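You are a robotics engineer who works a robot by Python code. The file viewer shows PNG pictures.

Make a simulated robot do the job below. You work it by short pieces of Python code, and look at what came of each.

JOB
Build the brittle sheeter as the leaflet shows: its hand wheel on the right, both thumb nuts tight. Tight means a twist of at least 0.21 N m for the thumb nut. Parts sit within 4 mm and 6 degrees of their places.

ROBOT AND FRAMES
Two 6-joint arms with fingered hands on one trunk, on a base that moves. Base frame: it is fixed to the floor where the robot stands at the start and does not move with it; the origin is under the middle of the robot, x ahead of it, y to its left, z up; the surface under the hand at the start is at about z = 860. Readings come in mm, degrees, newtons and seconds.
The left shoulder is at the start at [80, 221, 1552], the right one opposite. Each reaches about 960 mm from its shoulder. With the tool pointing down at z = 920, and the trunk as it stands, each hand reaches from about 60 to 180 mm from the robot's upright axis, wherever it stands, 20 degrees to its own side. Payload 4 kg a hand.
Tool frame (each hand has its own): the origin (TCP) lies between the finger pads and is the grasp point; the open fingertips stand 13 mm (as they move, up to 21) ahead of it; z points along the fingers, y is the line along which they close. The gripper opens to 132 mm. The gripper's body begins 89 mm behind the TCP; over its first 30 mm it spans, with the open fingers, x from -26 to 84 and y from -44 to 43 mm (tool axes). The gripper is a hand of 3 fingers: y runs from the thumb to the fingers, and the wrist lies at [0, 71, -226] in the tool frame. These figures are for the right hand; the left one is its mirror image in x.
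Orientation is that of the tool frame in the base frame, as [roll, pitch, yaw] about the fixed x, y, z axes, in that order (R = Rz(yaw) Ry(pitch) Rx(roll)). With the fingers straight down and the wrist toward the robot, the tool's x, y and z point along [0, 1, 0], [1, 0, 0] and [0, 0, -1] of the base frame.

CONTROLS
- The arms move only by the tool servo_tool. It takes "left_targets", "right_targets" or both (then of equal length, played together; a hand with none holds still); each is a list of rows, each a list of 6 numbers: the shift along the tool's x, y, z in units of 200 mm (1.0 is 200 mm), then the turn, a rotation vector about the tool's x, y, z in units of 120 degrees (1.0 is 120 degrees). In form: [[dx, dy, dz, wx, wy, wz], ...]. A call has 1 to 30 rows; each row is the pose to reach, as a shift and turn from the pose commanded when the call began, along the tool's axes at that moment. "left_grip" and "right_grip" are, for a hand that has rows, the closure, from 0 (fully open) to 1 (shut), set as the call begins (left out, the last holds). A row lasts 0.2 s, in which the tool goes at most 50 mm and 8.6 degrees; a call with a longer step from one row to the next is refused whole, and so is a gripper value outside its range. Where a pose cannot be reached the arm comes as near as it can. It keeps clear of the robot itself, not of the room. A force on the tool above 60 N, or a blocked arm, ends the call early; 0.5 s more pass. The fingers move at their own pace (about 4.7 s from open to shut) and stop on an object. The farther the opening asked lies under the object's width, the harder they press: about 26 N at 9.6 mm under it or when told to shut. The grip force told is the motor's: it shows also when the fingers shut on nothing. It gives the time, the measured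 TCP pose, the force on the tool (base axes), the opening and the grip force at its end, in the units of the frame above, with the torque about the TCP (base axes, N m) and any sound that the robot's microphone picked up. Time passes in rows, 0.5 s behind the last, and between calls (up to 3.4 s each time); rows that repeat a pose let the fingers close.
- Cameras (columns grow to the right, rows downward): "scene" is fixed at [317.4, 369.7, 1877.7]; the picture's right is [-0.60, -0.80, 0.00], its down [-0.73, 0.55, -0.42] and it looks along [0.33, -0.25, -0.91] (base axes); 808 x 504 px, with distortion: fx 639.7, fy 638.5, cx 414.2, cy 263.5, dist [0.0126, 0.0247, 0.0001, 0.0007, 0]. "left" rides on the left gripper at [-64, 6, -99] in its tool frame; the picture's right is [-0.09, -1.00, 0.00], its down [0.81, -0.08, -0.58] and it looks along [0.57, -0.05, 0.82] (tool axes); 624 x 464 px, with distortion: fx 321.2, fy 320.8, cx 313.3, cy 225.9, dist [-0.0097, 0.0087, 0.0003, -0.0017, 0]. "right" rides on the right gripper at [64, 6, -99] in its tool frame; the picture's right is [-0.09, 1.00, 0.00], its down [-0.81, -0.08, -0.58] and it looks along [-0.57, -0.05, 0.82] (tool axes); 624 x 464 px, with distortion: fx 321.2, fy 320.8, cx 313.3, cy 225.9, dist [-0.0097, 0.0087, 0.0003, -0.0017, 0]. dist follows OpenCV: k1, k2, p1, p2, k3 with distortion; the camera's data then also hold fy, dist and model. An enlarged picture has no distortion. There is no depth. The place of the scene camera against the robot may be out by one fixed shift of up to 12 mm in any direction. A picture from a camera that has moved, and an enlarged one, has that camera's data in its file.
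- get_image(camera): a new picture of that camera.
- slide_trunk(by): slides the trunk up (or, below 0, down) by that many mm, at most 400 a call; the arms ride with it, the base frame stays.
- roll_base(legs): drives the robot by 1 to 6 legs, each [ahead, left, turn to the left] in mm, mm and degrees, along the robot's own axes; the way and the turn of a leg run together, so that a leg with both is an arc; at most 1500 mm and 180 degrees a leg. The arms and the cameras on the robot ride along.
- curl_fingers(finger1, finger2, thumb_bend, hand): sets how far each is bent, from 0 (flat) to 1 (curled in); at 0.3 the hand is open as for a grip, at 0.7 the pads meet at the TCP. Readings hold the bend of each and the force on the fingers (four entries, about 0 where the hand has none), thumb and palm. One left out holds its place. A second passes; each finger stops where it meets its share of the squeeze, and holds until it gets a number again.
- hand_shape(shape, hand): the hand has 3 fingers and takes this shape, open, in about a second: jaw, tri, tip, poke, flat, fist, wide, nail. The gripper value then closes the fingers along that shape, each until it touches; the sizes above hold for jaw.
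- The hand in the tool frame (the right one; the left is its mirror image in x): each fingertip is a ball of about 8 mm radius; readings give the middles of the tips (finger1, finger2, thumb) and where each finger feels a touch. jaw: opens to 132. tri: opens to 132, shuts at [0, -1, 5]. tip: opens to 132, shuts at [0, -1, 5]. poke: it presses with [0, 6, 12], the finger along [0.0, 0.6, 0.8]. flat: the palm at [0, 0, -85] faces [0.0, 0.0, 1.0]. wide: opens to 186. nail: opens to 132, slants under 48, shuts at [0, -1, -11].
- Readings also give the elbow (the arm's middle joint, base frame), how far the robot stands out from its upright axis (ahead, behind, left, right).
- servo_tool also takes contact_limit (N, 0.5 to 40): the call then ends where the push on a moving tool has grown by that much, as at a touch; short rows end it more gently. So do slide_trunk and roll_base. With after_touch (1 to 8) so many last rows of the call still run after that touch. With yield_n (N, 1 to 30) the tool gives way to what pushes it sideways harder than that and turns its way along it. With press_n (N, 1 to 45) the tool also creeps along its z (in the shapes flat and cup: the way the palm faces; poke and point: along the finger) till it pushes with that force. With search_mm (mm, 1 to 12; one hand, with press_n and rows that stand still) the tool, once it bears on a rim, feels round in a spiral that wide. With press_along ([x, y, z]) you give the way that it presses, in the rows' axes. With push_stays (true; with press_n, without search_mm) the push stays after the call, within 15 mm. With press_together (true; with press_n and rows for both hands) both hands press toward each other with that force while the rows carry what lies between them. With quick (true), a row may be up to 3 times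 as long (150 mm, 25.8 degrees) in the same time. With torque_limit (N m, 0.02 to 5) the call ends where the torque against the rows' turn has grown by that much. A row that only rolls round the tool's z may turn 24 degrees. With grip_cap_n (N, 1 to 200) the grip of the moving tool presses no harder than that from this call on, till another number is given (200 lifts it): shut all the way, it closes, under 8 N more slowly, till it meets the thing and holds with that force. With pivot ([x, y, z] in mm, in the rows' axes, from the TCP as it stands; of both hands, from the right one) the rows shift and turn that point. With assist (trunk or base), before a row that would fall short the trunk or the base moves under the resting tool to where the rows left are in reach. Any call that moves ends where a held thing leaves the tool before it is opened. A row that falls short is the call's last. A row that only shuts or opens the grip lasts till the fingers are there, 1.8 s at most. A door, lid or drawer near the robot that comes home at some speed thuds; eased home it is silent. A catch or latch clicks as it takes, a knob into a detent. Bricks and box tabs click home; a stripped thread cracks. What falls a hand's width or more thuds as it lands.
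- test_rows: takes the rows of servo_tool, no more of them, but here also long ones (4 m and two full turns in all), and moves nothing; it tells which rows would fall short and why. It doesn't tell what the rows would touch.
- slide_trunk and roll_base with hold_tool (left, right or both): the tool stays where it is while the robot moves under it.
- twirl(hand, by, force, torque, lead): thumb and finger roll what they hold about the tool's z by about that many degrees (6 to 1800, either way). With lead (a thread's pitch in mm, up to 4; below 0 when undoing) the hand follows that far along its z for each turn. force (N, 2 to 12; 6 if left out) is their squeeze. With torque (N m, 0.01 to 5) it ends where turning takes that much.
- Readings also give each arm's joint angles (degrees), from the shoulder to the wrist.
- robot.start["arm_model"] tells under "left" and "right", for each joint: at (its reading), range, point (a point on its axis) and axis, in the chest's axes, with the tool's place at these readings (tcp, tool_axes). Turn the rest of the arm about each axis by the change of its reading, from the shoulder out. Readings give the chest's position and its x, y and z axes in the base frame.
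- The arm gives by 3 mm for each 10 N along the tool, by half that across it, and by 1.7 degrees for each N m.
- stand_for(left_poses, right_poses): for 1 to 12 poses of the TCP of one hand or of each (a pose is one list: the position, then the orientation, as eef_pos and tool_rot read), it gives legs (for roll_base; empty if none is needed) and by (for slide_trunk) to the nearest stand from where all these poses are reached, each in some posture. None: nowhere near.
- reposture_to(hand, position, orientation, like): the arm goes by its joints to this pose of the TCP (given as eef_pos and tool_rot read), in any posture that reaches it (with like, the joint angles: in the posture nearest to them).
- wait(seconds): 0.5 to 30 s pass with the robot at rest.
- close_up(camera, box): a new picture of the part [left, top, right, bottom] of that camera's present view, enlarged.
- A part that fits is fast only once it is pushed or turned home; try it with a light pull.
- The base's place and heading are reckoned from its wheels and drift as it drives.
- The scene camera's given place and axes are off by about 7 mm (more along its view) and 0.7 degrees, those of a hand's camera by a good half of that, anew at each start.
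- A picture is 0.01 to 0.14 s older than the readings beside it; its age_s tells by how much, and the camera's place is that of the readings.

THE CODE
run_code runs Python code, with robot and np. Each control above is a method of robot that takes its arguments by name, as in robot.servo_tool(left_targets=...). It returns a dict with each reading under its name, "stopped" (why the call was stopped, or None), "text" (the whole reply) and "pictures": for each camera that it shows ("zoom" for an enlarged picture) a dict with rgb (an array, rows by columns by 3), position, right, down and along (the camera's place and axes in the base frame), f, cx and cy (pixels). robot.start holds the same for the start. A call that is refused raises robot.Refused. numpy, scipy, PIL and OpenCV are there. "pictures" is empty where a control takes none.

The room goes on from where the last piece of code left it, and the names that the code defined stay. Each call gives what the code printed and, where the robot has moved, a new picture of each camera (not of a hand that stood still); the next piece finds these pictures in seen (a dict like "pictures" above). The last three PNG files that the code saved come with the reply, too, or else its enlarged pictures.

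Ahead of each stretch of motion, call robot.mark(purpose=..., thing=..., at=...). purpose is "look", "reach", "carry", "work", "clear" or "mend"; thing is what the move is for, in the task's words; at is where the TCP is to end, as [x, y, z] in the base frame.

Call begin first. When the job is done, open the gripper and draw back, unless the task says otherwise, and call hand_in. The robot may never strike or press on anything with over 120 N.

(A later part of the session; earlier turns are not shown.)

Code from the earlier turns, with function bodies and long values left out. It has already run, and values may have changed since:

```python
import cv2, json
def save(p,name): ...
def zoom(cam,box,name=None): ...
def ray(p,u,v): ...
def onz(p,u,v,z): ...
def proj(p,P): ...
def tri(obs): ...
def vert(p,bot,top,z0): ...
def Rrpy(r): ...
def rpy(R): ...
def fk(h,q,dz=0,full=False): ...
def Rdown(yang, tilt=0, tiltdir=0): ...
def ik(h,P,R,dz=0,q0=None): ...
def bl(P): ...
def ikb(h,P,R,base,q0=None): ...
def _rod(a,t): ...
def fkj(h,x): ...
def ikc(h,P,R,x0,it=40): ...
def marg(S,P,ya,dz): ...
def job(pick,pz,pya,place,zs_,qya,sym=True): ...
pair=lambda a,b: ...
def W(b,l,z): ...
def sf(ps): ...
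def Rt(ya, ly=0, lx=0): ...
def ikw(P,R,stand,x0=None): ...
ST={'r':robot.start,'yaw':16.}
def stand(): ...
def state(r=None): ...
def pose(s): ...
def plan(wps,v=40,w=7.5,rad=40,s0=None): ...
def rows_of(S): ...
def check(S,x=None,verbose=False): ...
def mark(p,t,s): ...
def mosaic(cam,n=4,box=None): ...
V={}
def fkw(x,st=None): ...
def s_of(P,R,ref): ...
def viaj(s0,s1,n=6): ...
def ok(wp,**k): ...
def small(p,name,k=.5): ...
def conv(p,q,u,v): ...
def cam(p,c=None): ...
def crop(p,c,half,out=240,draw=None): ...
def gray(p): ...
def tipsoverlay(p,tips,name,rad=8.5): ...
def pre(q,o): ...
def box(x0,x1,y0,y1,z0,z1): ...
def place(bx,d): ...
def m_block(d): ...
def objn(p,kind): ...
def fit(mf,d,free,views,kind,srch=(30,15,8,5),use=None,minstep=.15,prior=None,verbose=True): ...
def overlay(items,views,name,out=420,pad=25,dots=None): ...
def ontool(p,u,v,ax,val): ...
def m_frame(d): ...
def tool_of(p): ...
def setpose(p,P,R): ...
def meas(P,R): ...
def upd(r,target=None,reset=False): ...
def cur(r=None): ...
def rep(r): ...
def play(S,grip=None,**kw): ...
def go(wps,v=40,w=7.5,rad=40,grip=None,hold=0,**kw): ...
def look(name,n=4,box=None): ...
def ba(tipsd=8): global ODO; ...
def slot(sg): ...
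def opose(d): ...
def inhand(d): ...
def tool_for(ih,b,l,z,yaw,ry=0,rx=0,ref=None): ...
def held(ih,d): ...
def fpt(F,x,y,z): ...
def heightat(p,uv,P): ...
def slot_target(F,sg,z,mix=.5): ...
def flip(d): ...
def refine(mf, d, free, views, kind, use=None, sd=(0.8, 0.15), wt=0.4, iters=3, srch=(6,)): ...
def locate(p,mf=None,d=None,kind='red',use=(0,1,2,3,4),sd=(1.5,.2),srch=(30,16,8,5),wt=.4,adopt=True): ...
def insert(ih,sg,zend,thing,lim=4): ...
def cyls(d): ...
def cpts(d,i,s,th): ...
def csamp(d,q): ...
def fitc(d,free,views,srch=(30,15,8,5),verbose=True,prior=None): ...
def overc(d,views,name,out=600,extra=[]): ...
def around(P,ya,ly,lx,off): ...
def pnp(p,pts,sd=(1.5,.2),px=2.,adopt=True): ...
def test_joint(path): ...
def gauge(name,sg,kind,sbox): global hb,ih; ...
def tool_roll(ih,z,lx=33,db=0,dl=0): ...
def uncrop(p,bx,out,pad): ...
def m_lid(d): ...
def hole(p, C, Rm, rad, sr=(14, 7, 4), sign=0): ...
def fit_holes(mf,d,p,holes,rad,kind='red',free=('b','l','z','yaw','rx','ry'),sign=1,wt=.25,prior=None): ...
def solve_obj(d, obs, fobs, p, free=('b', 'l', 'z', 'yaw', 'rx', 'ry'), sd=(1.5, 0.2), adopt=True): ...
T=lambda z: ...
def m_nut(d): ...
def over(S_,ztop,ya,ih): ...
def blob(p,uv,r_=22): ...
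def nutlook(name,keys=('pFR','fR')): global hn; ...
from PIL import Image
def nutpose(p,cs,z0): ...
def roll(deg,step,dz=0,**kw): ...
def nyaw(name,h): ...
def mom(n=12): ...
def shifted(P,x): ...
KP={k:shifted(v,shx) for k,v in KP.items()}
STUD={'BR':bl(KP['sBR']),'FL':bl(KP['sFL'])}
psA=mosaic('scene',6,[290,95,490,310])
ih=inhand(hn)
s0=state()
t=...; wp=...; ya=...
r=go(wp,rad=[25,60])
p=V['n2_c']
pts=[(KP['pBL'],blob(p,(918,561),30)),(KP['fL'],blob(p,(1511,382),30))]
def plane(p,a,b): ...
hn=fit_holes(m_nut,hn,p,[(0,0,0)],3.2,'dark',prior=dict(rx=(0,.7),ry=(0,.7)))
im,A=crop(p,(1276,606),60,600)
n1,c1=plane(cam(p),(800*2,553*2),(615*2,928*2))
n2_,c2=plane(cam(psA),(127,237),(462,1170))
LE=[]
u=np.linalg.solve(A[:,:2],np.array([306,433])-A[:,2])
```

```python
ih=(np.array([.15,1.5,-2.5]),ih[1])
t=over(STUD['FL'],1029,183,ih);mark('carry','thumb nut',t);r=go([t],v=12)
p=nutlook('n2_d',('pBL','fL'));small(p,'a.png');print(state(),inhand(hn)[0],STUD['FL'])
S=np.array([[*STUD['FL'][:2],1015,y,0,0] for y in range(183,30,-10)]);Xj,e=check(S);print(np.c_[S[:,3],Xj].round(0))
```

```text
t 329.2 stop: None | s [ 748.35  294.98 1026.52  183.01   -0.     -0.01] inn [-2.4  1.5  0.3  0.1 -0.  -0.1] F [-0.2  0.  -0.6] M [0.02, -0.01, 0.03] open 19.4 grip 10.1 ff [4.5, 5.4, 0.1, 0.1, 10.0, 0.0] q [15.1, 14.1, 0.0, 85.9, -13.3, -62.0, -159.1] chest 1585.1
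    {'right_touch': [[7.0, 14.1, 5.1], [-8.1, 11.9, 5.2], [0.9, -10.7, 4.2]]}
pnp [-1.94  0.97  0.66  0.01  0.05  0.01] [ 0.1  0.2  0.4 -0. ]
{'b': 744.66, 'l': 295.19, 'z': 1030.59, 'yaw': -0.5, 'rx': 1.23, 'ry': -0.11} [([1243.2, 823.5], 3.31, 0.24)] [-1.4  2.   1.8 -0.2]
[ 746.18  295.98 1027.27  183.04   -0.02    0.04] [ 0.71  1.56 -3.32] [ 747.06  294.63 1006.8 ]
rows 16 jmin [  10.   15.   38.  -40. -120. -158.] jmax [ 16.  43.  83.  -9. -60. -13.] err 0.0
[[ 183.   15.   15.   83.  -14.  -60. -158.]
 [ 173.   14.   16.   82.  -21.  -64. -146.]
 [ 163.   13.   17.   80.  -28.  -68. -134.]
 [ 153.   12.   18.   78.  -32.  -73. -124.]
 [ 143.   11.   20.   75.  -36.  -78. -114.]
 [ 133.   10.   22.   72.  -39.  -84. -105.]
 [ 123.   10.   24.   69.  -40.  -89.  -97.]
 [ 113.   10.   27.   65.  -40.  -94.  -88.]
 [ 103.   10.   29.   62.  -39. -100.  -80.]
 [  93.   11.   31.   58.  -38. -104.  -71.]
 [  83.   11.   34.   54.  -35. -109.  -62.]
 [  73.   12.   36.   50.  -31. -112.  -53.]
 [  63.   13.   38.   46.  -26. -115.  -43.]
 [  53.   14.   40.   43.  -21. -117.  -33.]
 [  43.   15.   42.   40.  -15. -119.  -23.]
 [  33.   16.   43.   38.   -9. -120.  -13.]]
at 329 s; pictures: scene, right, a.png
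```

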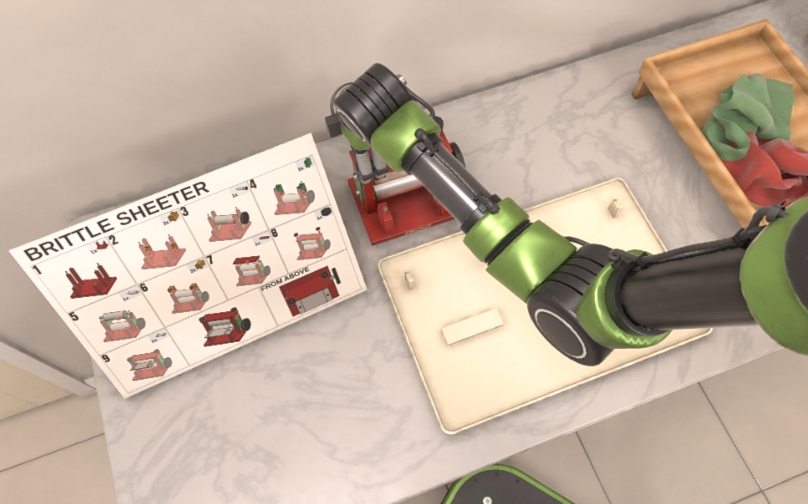

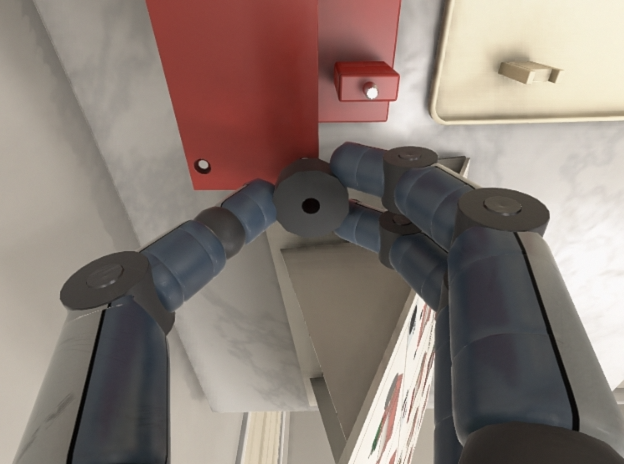

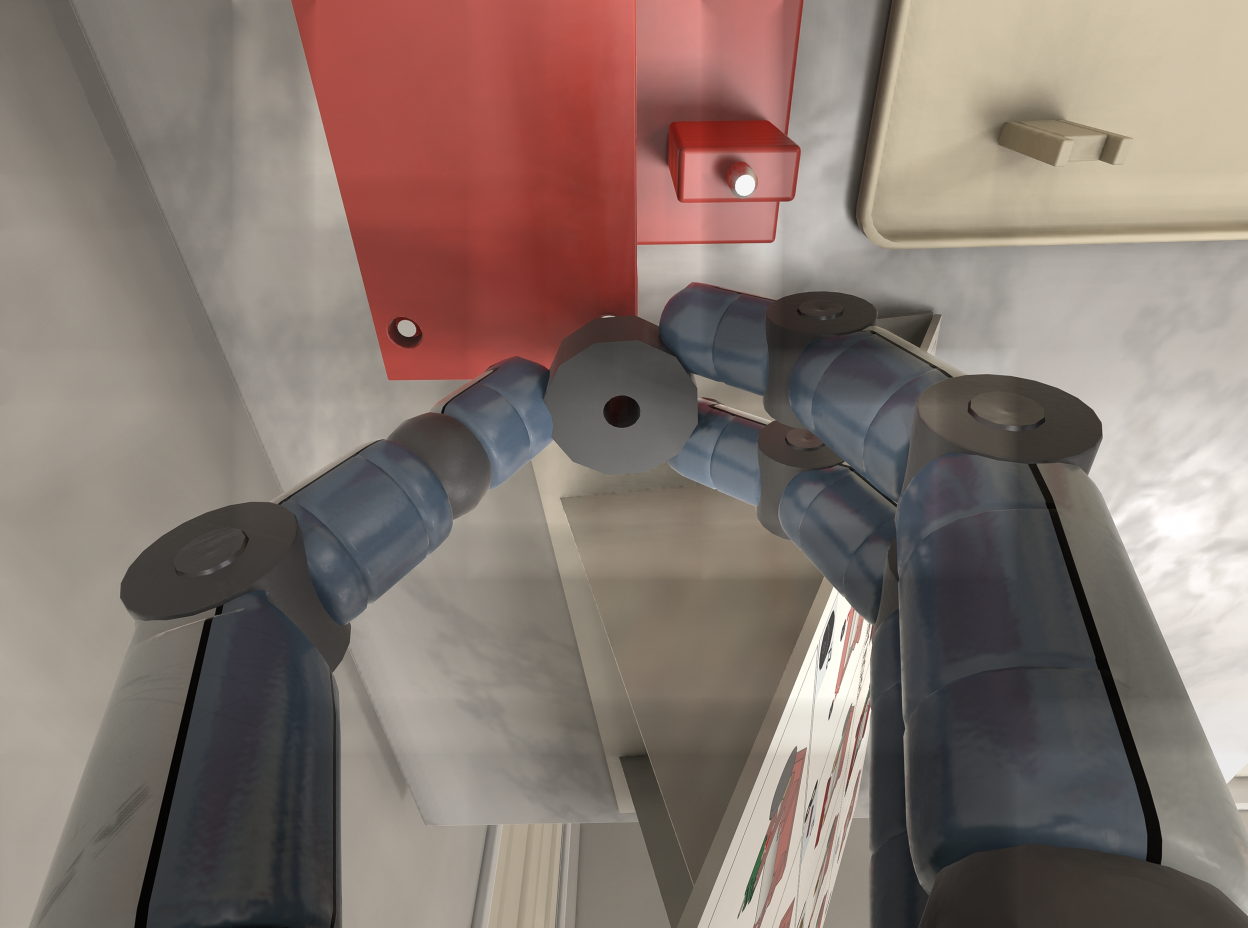

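```python
ih=(np.array([.1,1.55,-2.3]),ih[1])
t=over(STUD['FL'],1025,183,ih);r=go([t],v=6)
def relook(name):
    p=look(name);pts=[(KP[k],blob(p,proj(cam(p),KP[k])[0],40)) for k in ('pBL','fL')];pnp(p,pts);h=held(ih,hn);print(state().round(2),'nut',np.round([h['b'],h['l'],h['z']],2),STUD['FL']);return p
p=relook('n2_e')
```

```text
t 330.0 stop: None | s [ 748.74  295.05 1022.63  183.01    0.     -0.  ] inn [ 1.7  2.9 -0.8  0.  -0.  -0.2] F [-0.6  0.8 -0.6] M [0.03, 0.01, 0.01] open 19.4 grip 9.9 ff [4.6, 5.3, 0.0, 0.1, 10.0, 0.0] q [15.1, 14.4, 0.0, 84.9, -13.4, -61.3, -158.9] chest 1585.1
    {'right_touch': [[7.2, 14.1, 4.6], [-7.7, 12.8, 5.1], [1.2, -10.6, 4.2]]}
pnp [-1.08  0.86  1.33  0.01  0.05 -0.02] [-0.3  0.1  0.7  0.2]
[ 747.54  296.04 1023.98  183.01   -0.03    0.05] nut [ 746.    295.86 1026.28] [ 747.06  294.63 1006.8 ]
at 330 s; pictures: scene, right, 1648_zoom.png, 1649_zoom.png, 1650_zoom.png
```

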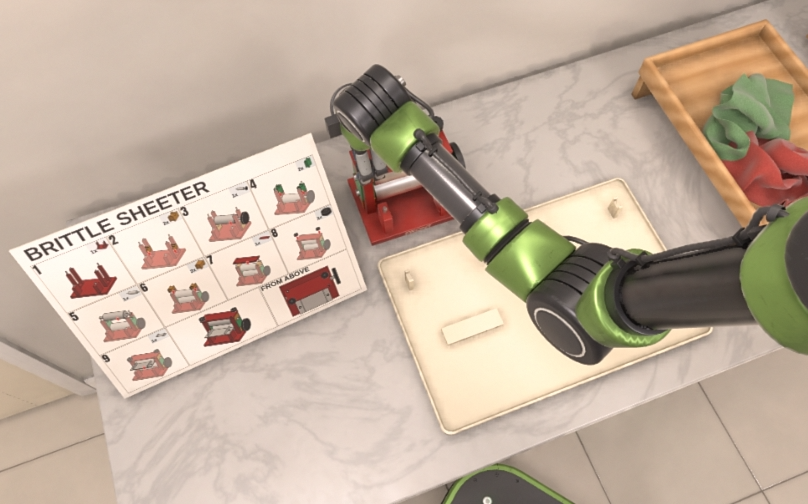

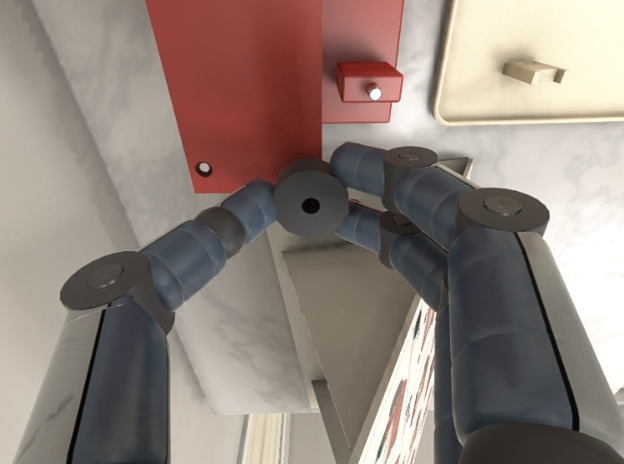

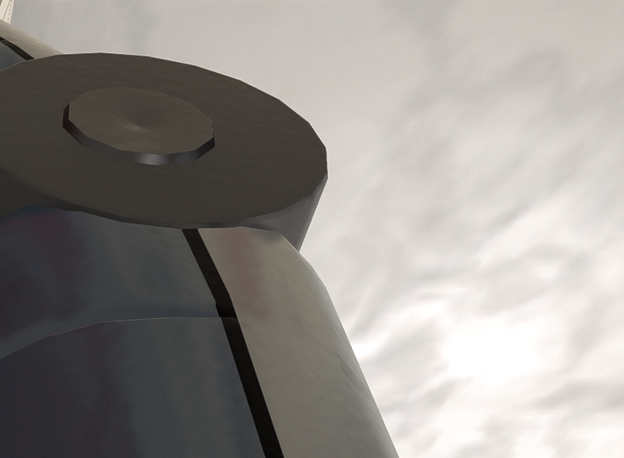

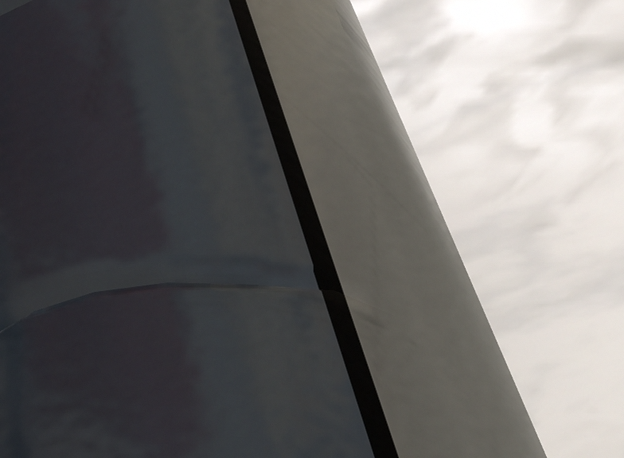

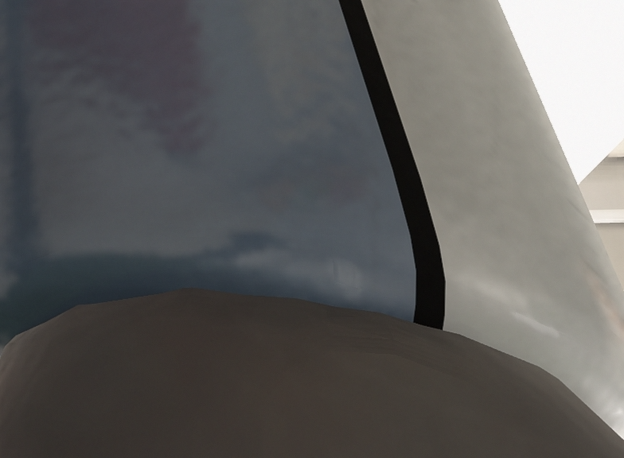

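```python
S=np.array([over(STUD['FL'],z,183,ih) for z in (1025.5,1024.7,1023.8,1022.8,1021.8,1020.8,1019.8,1018.8,1017.8,1016.8,1015.8,1014.8,1013.8)])
mark('carry','thumb nut',S[-3]);r=play(S,contact_limit=2.5)
p=nutlook('n2_f',('pBL','fL'));small(p,'a.png');print(state(),inhand(hn)[0],STUD['FL'])
```

```text
t 331.7 stop: stopped in row 6 (right hand): the force on the tool changed by as much as was asked; the commanded pose now lies on the row's line, as far along as the tool got | s [ 750.36  295.37 1020.29  183.15    0.     -0.  ] inn [ 1.8  0.6  8.8  0.  -0.  -0.2] F [-0.6  2.   1.2] M [-0.04, 0.02, -0.01] open 19.4 grip 10.1 ff [4.8, 5.4, 0.0, 0.0, 9.6, 0.0] q [15.3, 14.6, 0.0, 84.4, -13.3, -60.9, -159.0] chest 1585.1
    {'right_touch': [[7.3, 15.2, 5.1], [-7.8, 11.8, 4.6], [1.6, -11.8, 3.9]], 'stopped in row 6 (right hand)': "the force on the tool changed by as much as was asked; the commanded pose now lies on the row's line, as far along as the tool got"}
pnp [-0.55  0.13  0.27  0.05  0.06 -0.08] [-0.3 -0.5  0.5  0.7]
{'b': 747.4, 'l': 294.03, 'z': 1024.8, 'yaw': -0.98, 'rx': 0.37, 'ry': -0.21} [([1244.0, 824.8], 3.29, 0.21)] [-1.2  0.6  0.5 -0.3]
[ 749.02  294.98 1021.23  183.15   -0.11    0.02] [ 0.85  1.67 -3.57] [ 747.06  294.63 1006.8 ]
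at 332 s; pictures: scene, a.png
```

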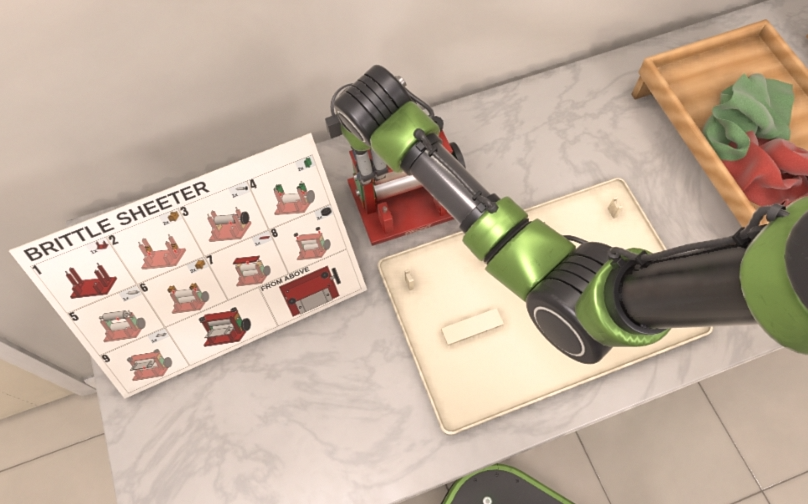

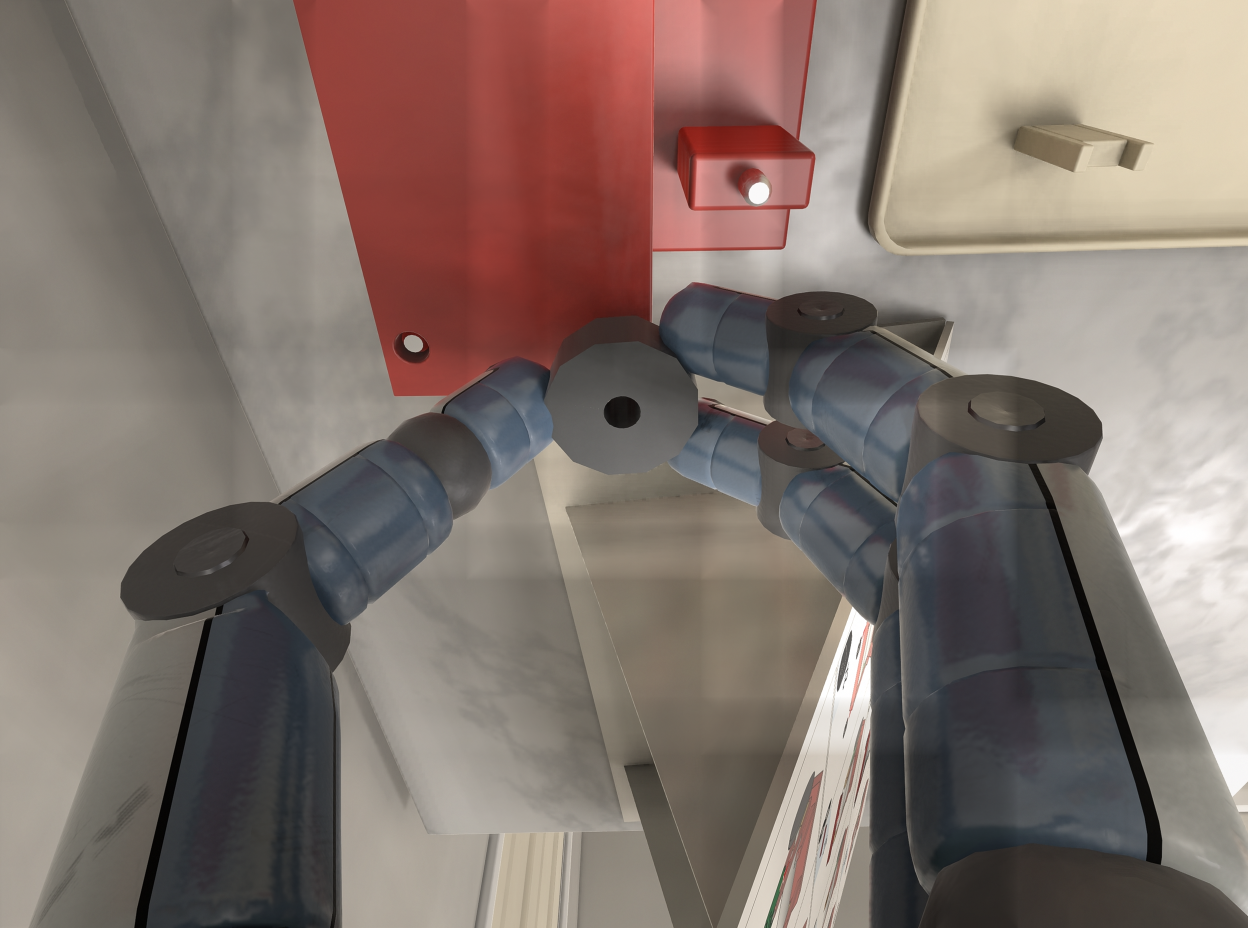

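```python
s0=state()
S=np.array([s0+[-.4,.9,-dz,0,0,0] for dz in (0.3,1,2,3,4,5,6,7,8,9)])
r=play(S,contact_limit=4)
p=nutlook('n2_g',('pBL','fL'));small(p,'a.png');print(state(),inhand(hn)[0],STUD['FL'])
```

```text
t 334.6 stop: stopped in row 10 (right hand): the force on the tool changed by as much as was asked; the commanded pose now lies on the row's line, as far along as the tool got | s [ 750.14  295.41 1012.4   183.15   -0.      0.  ] inn [ 1.5 -0.5  0.2  0.   0.1  0. ] F [-0.6 -1.4  1. ] M [0.04, 0.03, -0.01] open 19.3 grip 9.6 ff [6.0, 5.6, 0.1, 0.1, 9.4, 0.0] q [15.4, 14.4, 0.0, 83.2, -13.4, -59.7, -158.8] chest 1585.1
    {'right_touch': [[7.3, 13.8, 4.9], [-8.0, 11.1, 4.7], [1.0, -12.0, 3.8]], 'stopped in row 10 (right hand)': "the force on the tool changed by as much as was asked; the commanded pose now lies on the row's line, as far along as the tool got"}
pnp [-1.28  0.08  0.28  0.05  0.08 -0.09] [-0.2 -0.5  0.6  0.7]
{'b': 747.17, 'l': 293.59, 'z': 1016.58, 'yaw': -0.25, 'rx': 0.17, 'ry': 0.13} [([1236.2, 824.6], 3.29, 0.02)] [-0.3  0.4  0.2  0.2]
[ 748.17  294.49 1013.21  183.16   -0.13    0.09] [ 0.84  1.05 -3.37] [ 747.06  294.63 1006.8 ]
at 335 s; pictures: scene, right, a.png
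```

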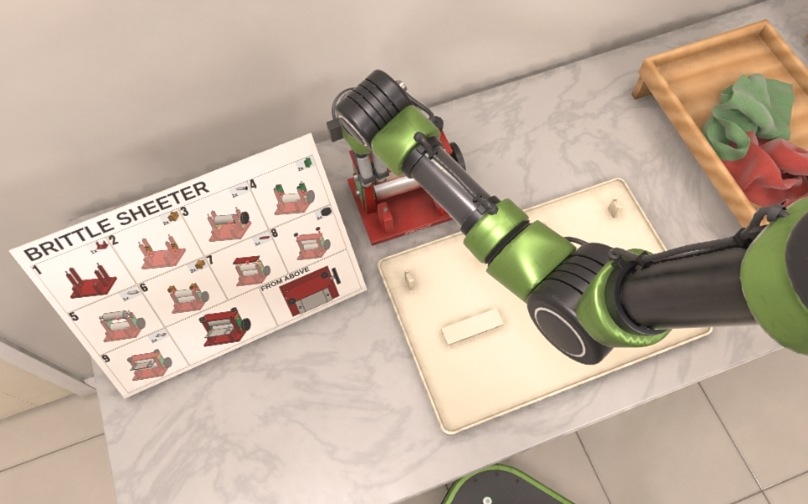

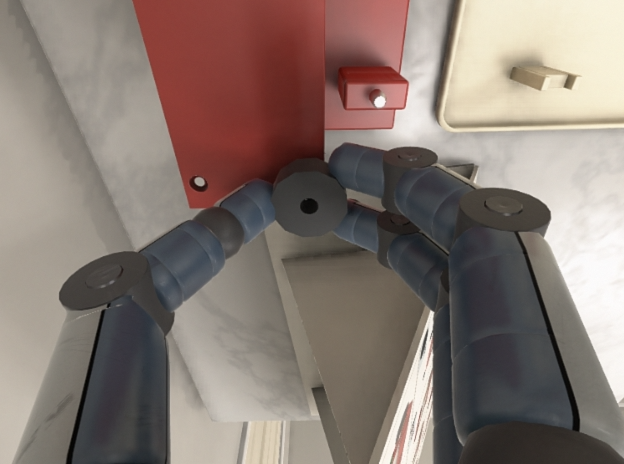

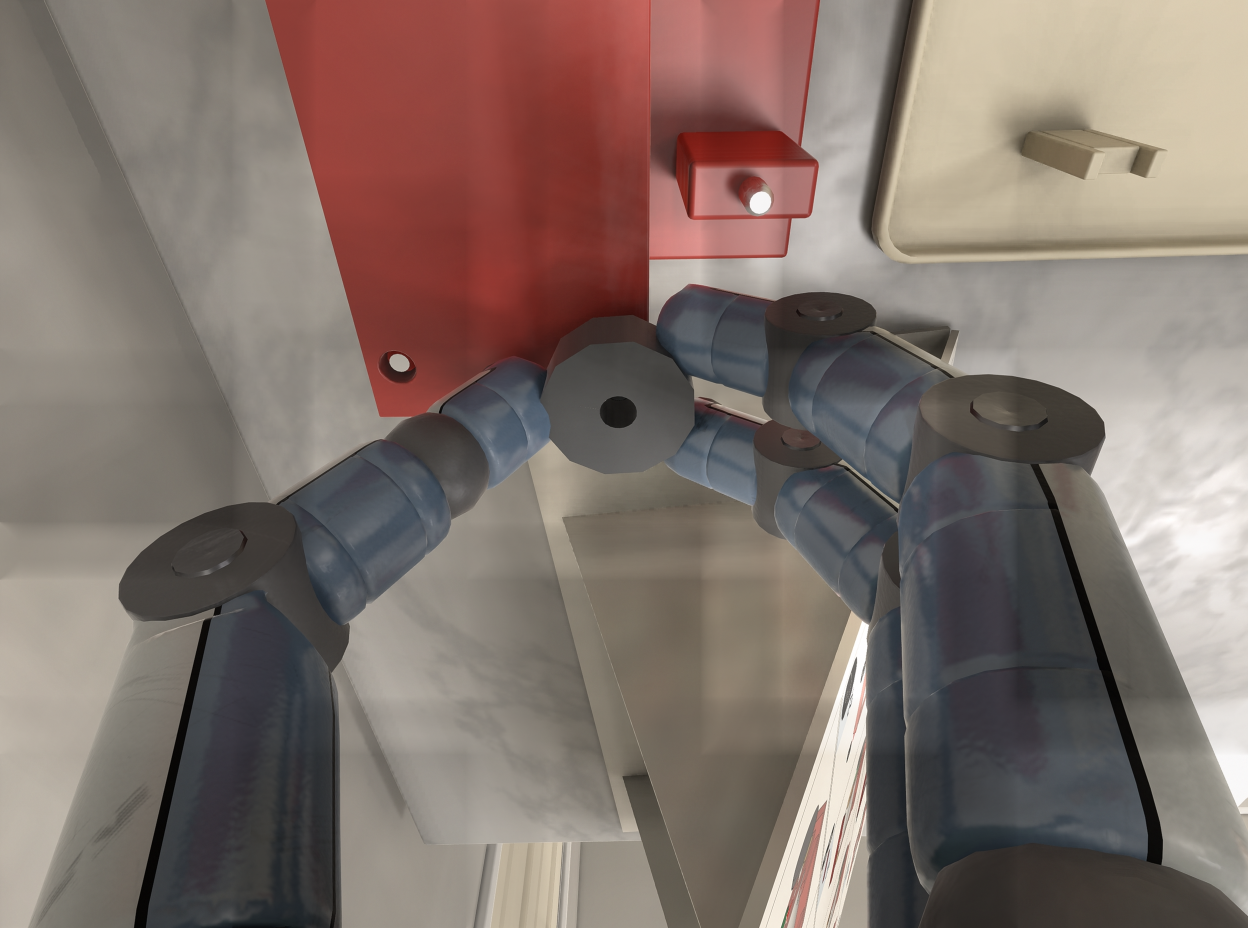

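```python
im0,A=crop(V['n2_g'],(1236,824),60,400)
s0=state();off=np.array([.1,1.05,0]);C=cur()[0]+cur()[1]@off+W(0,-.3,0);Cb=bl(C);print(Cb)
def ease(n):
    k=np.arange(n);sp=np.minimum(1,np.minimum(k+1,n-k)/2.);return np.cumsum(sp)/sp.sum()
S=np.array([around(W(Cb[0],Cb[1],Cb[2]-1.5*min(1,u*1.5)),183+(70-183)*u,0,0,off) for u in ease(12)])
t=robot.test_rows(right_targets=rows_of(S))['text'];print(t[:150])
if 'fall short' not in t:
    mark('work','thumb nut',S[-1]);r=play(S,torque_limit=.2)
    p=look('n2_h');small(p,'a.png');im1,A=crop(p,(1236,824),60,400);Image.fromarray(np.clip(np.hstack([im0,im1])*2.,0,255).astype(np.uint8)).save('c.png')
    ps1=mosaic('scene',6,[290,95,490,310]);Image.fromarray((psA['rgb']//2+ps1['rgb']//2)).save('b.png')
```

```text
[ 747.13  294.04 1013.21]
every row is in reach
right fingertips at the last pose, as now bent (base frame): [[800.0, 99.0, 1006.0], [819.0, 85.0, 1006.0], [789.0, 64.0, 1007.0
t 337.5 stop: None | s [ 747.09  293.16 1011.7    70.01   -0.05   -0.02] inn [ 2.7  1.8 -0.2  0.2 -0.6 -0.1] F [-2.4 -2.8  2.9] M [0.01, 0.02, -0.02] open 19.1 grip 9.8 ff [5.5, 4.3, 0.0, 0.1, 11.6, 0.0] q [12.2, 35.5, 0.0, 50.3, -30.3, -112.9, -50.2] chest 1584.9
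    {'right_touch': [[6.6, 13.3, 4.9], [-7.4, 10.1, 4.7], [1.0, -12.3, 4.0]]}
at 338 s; pictures: scene, right, a.png, c.png, b.png
```

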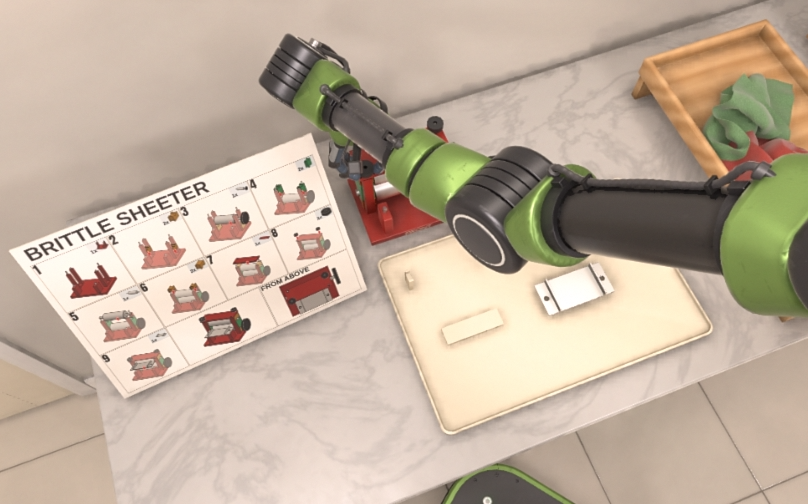

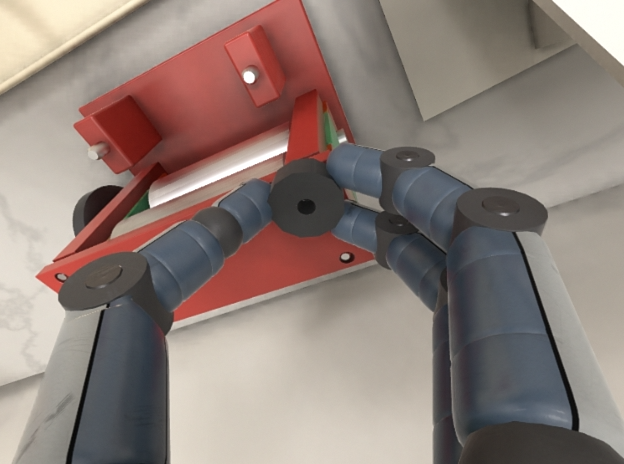

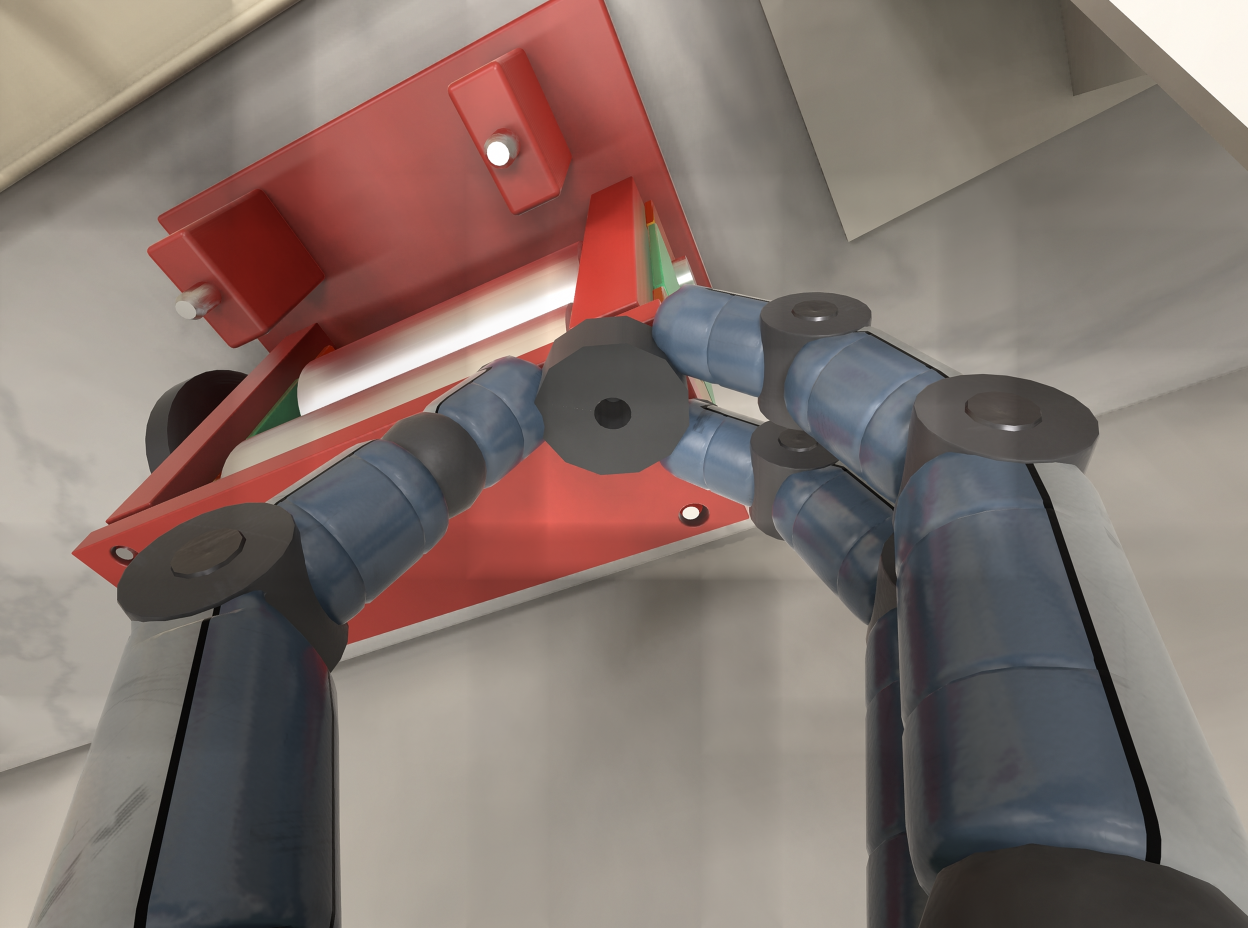

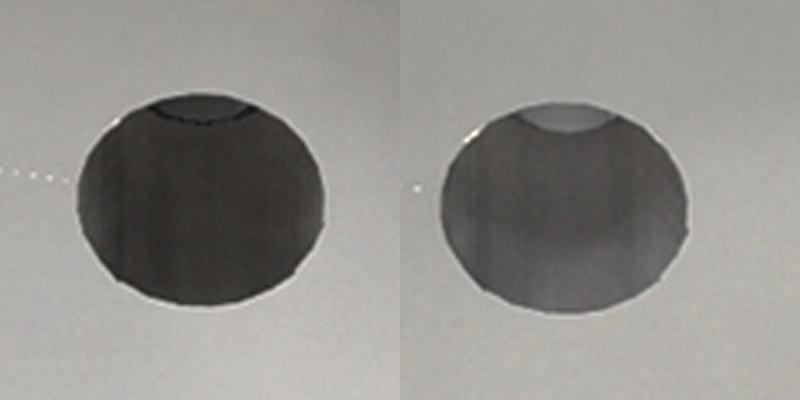

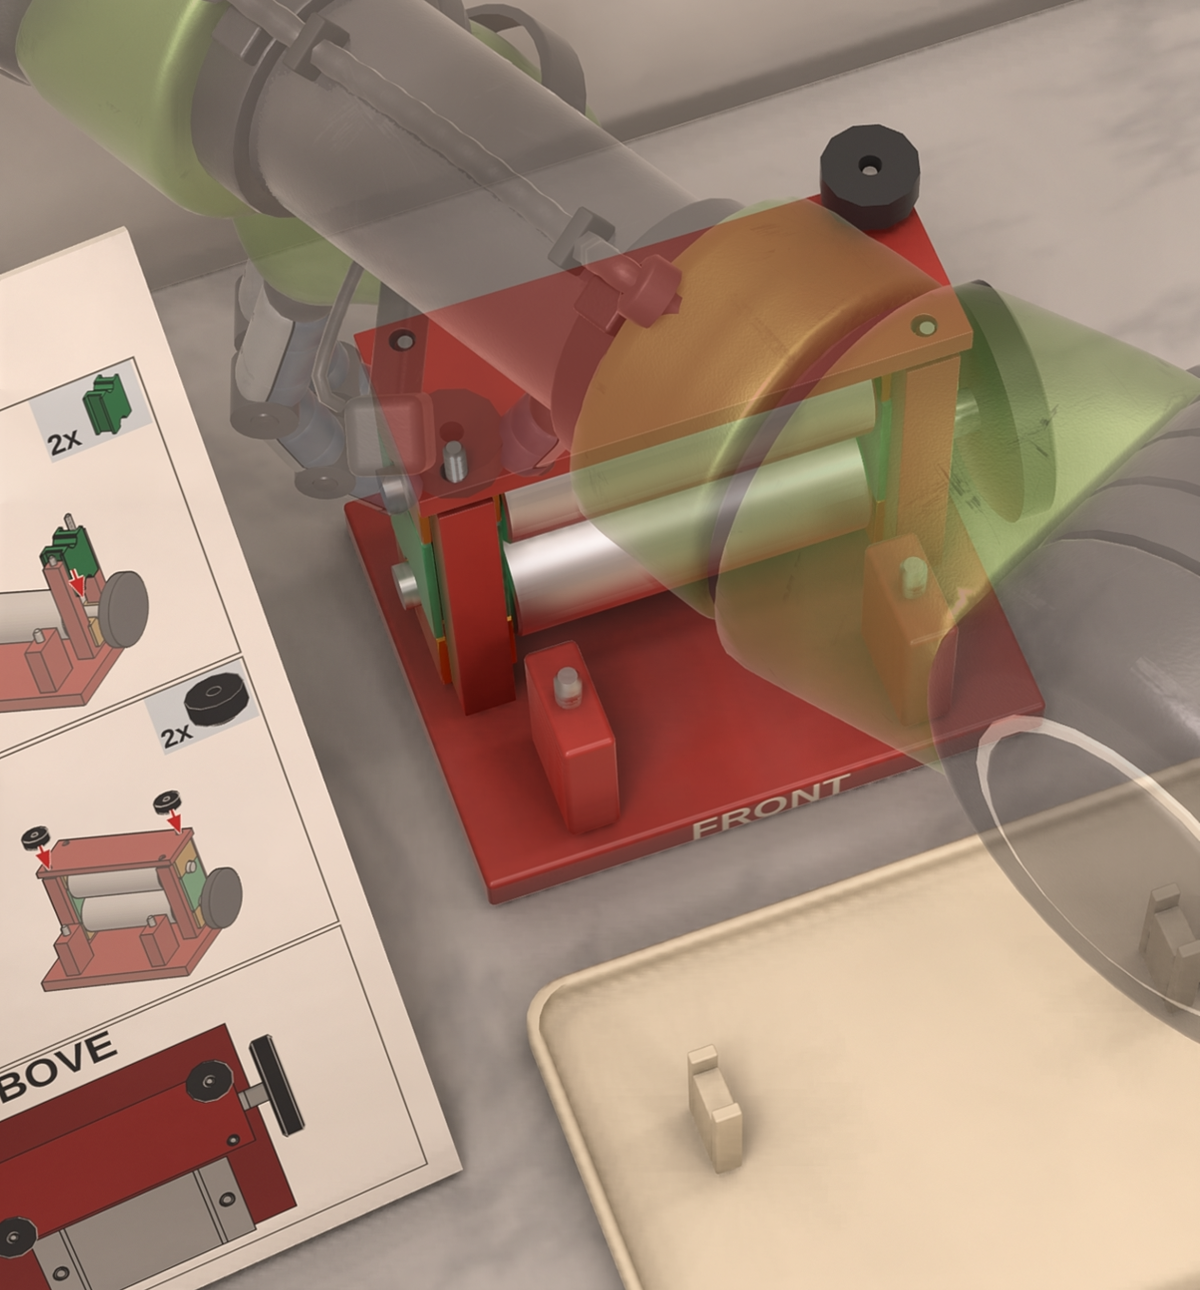

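```python
CEN={67:np.array([746.7,292.8]),187:np.array([747.1,294.0])}
def cen(y): return CEN[67]+(CEN[187]-CEN[67])*(y-67)/120
def stroke(z0=1012.3,feed=.8,cap=10,tl=.16,y1=187,y2=67,n=10):
    s=state();S=np.array([s]*3+[[*(s[:2]+(cen(y1)-s[:2])*u),s[2]+(z0-s[2])*u,s[3]+(y1-s[3])*u,s[4]*(1-u),s[5]*(1-u)] for u in ease(7)])
    rows=rows_of(S);rows[:3]=[[0]*6]*3
    r=robot.servo_tool(right_targets=rows,right_grip=.73);ST['r']=r
    if r['stopped']: upd(r);rep(r);return r
    ST['C']=pose(S[-1]);rep(r)
    S=np.array([S[-1]]*3+[[*cen(y1+(y2-y1)*u),z0-feed*u,y1+(y2-y1)*u,0,0] for u in ease(n)])
    rows=rows_of(S);rows[:3]=[[0]*6]*3
    r=robot.servo_tool(right_targets=rows,right_grip=1.0,grip_cap_n=cap,torque_limit=tl);ST['r']=r
    if r['stopped']: upd(r)
    else: ST['C']=pose(S[-1]);ST['camused']=True
    rep(r);return r
def bore():
    p=mosaic('right',6,[258,165,362,242]);return p
mark('work','thumb nut',(747,294,1012))
B=[bore()]
for i in range(2):
    r=stroke(feed=1.0);B.append(bore())
    if r['stopped']: break
Image.fromarray(np.hstack([b['rgb'] for b in B])).save('a.png')
```

```text
t 342.0 stop: None | s [ 747.1  294.  1012.3  187.     0.    -0. ] inn [ 0.5  0.8  1.1  0.2 -0.7 -0.2] F [ 0.1  0.3 -0.3] M [-0.01, -0.01, 0.01] open 34.8 grip 0.1 ff [0.0, 0.1, 0.0, 0.1, 0.0, 0.0] q [15.8, 13.9, 0.0, 83.7, -10.5, -58.4, -163.6] chest 1585.3
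t 346.0 stop: None | s [ 746.7  292.8 1011.3   67.     0.    -0. ] inn [ 0.5  0.8  1.1  0.2 -0.7 -0.2] F [-0.4 -1.4 -0.3] M [-0.03, -0.02, 0.03] open 18.9 grip 9.9 ff [4.0, 5.7, 0.1, 0.0, 10.9, 0.0] q [12.6, 35.7, 0.0, 49.8, -28.6, -113.8, -47.4] chest 1584.6
    {'right_touch': [[9.1, 11.9, 5.7], [-8.4, 11.9, 5.9], [0.2, -12.8, 3.8]]}
t 350.1 stop: None | s [ 747.1  294.  1012.3  187.     0.    -0. ] inn [ 0.5  0.8  1.1  0.2 -0.7 -0.2] F [-0.4 -1.2 -0.5] M [0.0, -0.02, -0.02] open 38.2 grip 0.1 ff [0.0, 0.0, 0.1, 0.0, 0.0, 0.1] q [15.8, 13.7, 0.0, 83.9, -10.9, -58.4, -163.2] chest 1585.5
t 354.8 stop: None | s [ 746.7  292.8 1011.3   67.     0.    -0. ] inn [ 0.5  0.8  1.1  0.2 -0.7 -0.2] F [2.4 1.8 1.6] M [0.01, -0.02, 0.01] open 20.7 grip 10.3 ff [5.8, 4.8, 0.0, 0.0, 7.5, 0.0] q [12.8, 35.8, 0.0, 49.8, -28.3, -113.9, -47.6] chest 1585.5
    {'right_touch': [[8.6, 11.9, 4.8], [-6.9, 12.2, 4.9], [-0.7, -12.0, 2.2]]}
at 355 s; pictures: scene, right, a.png
```

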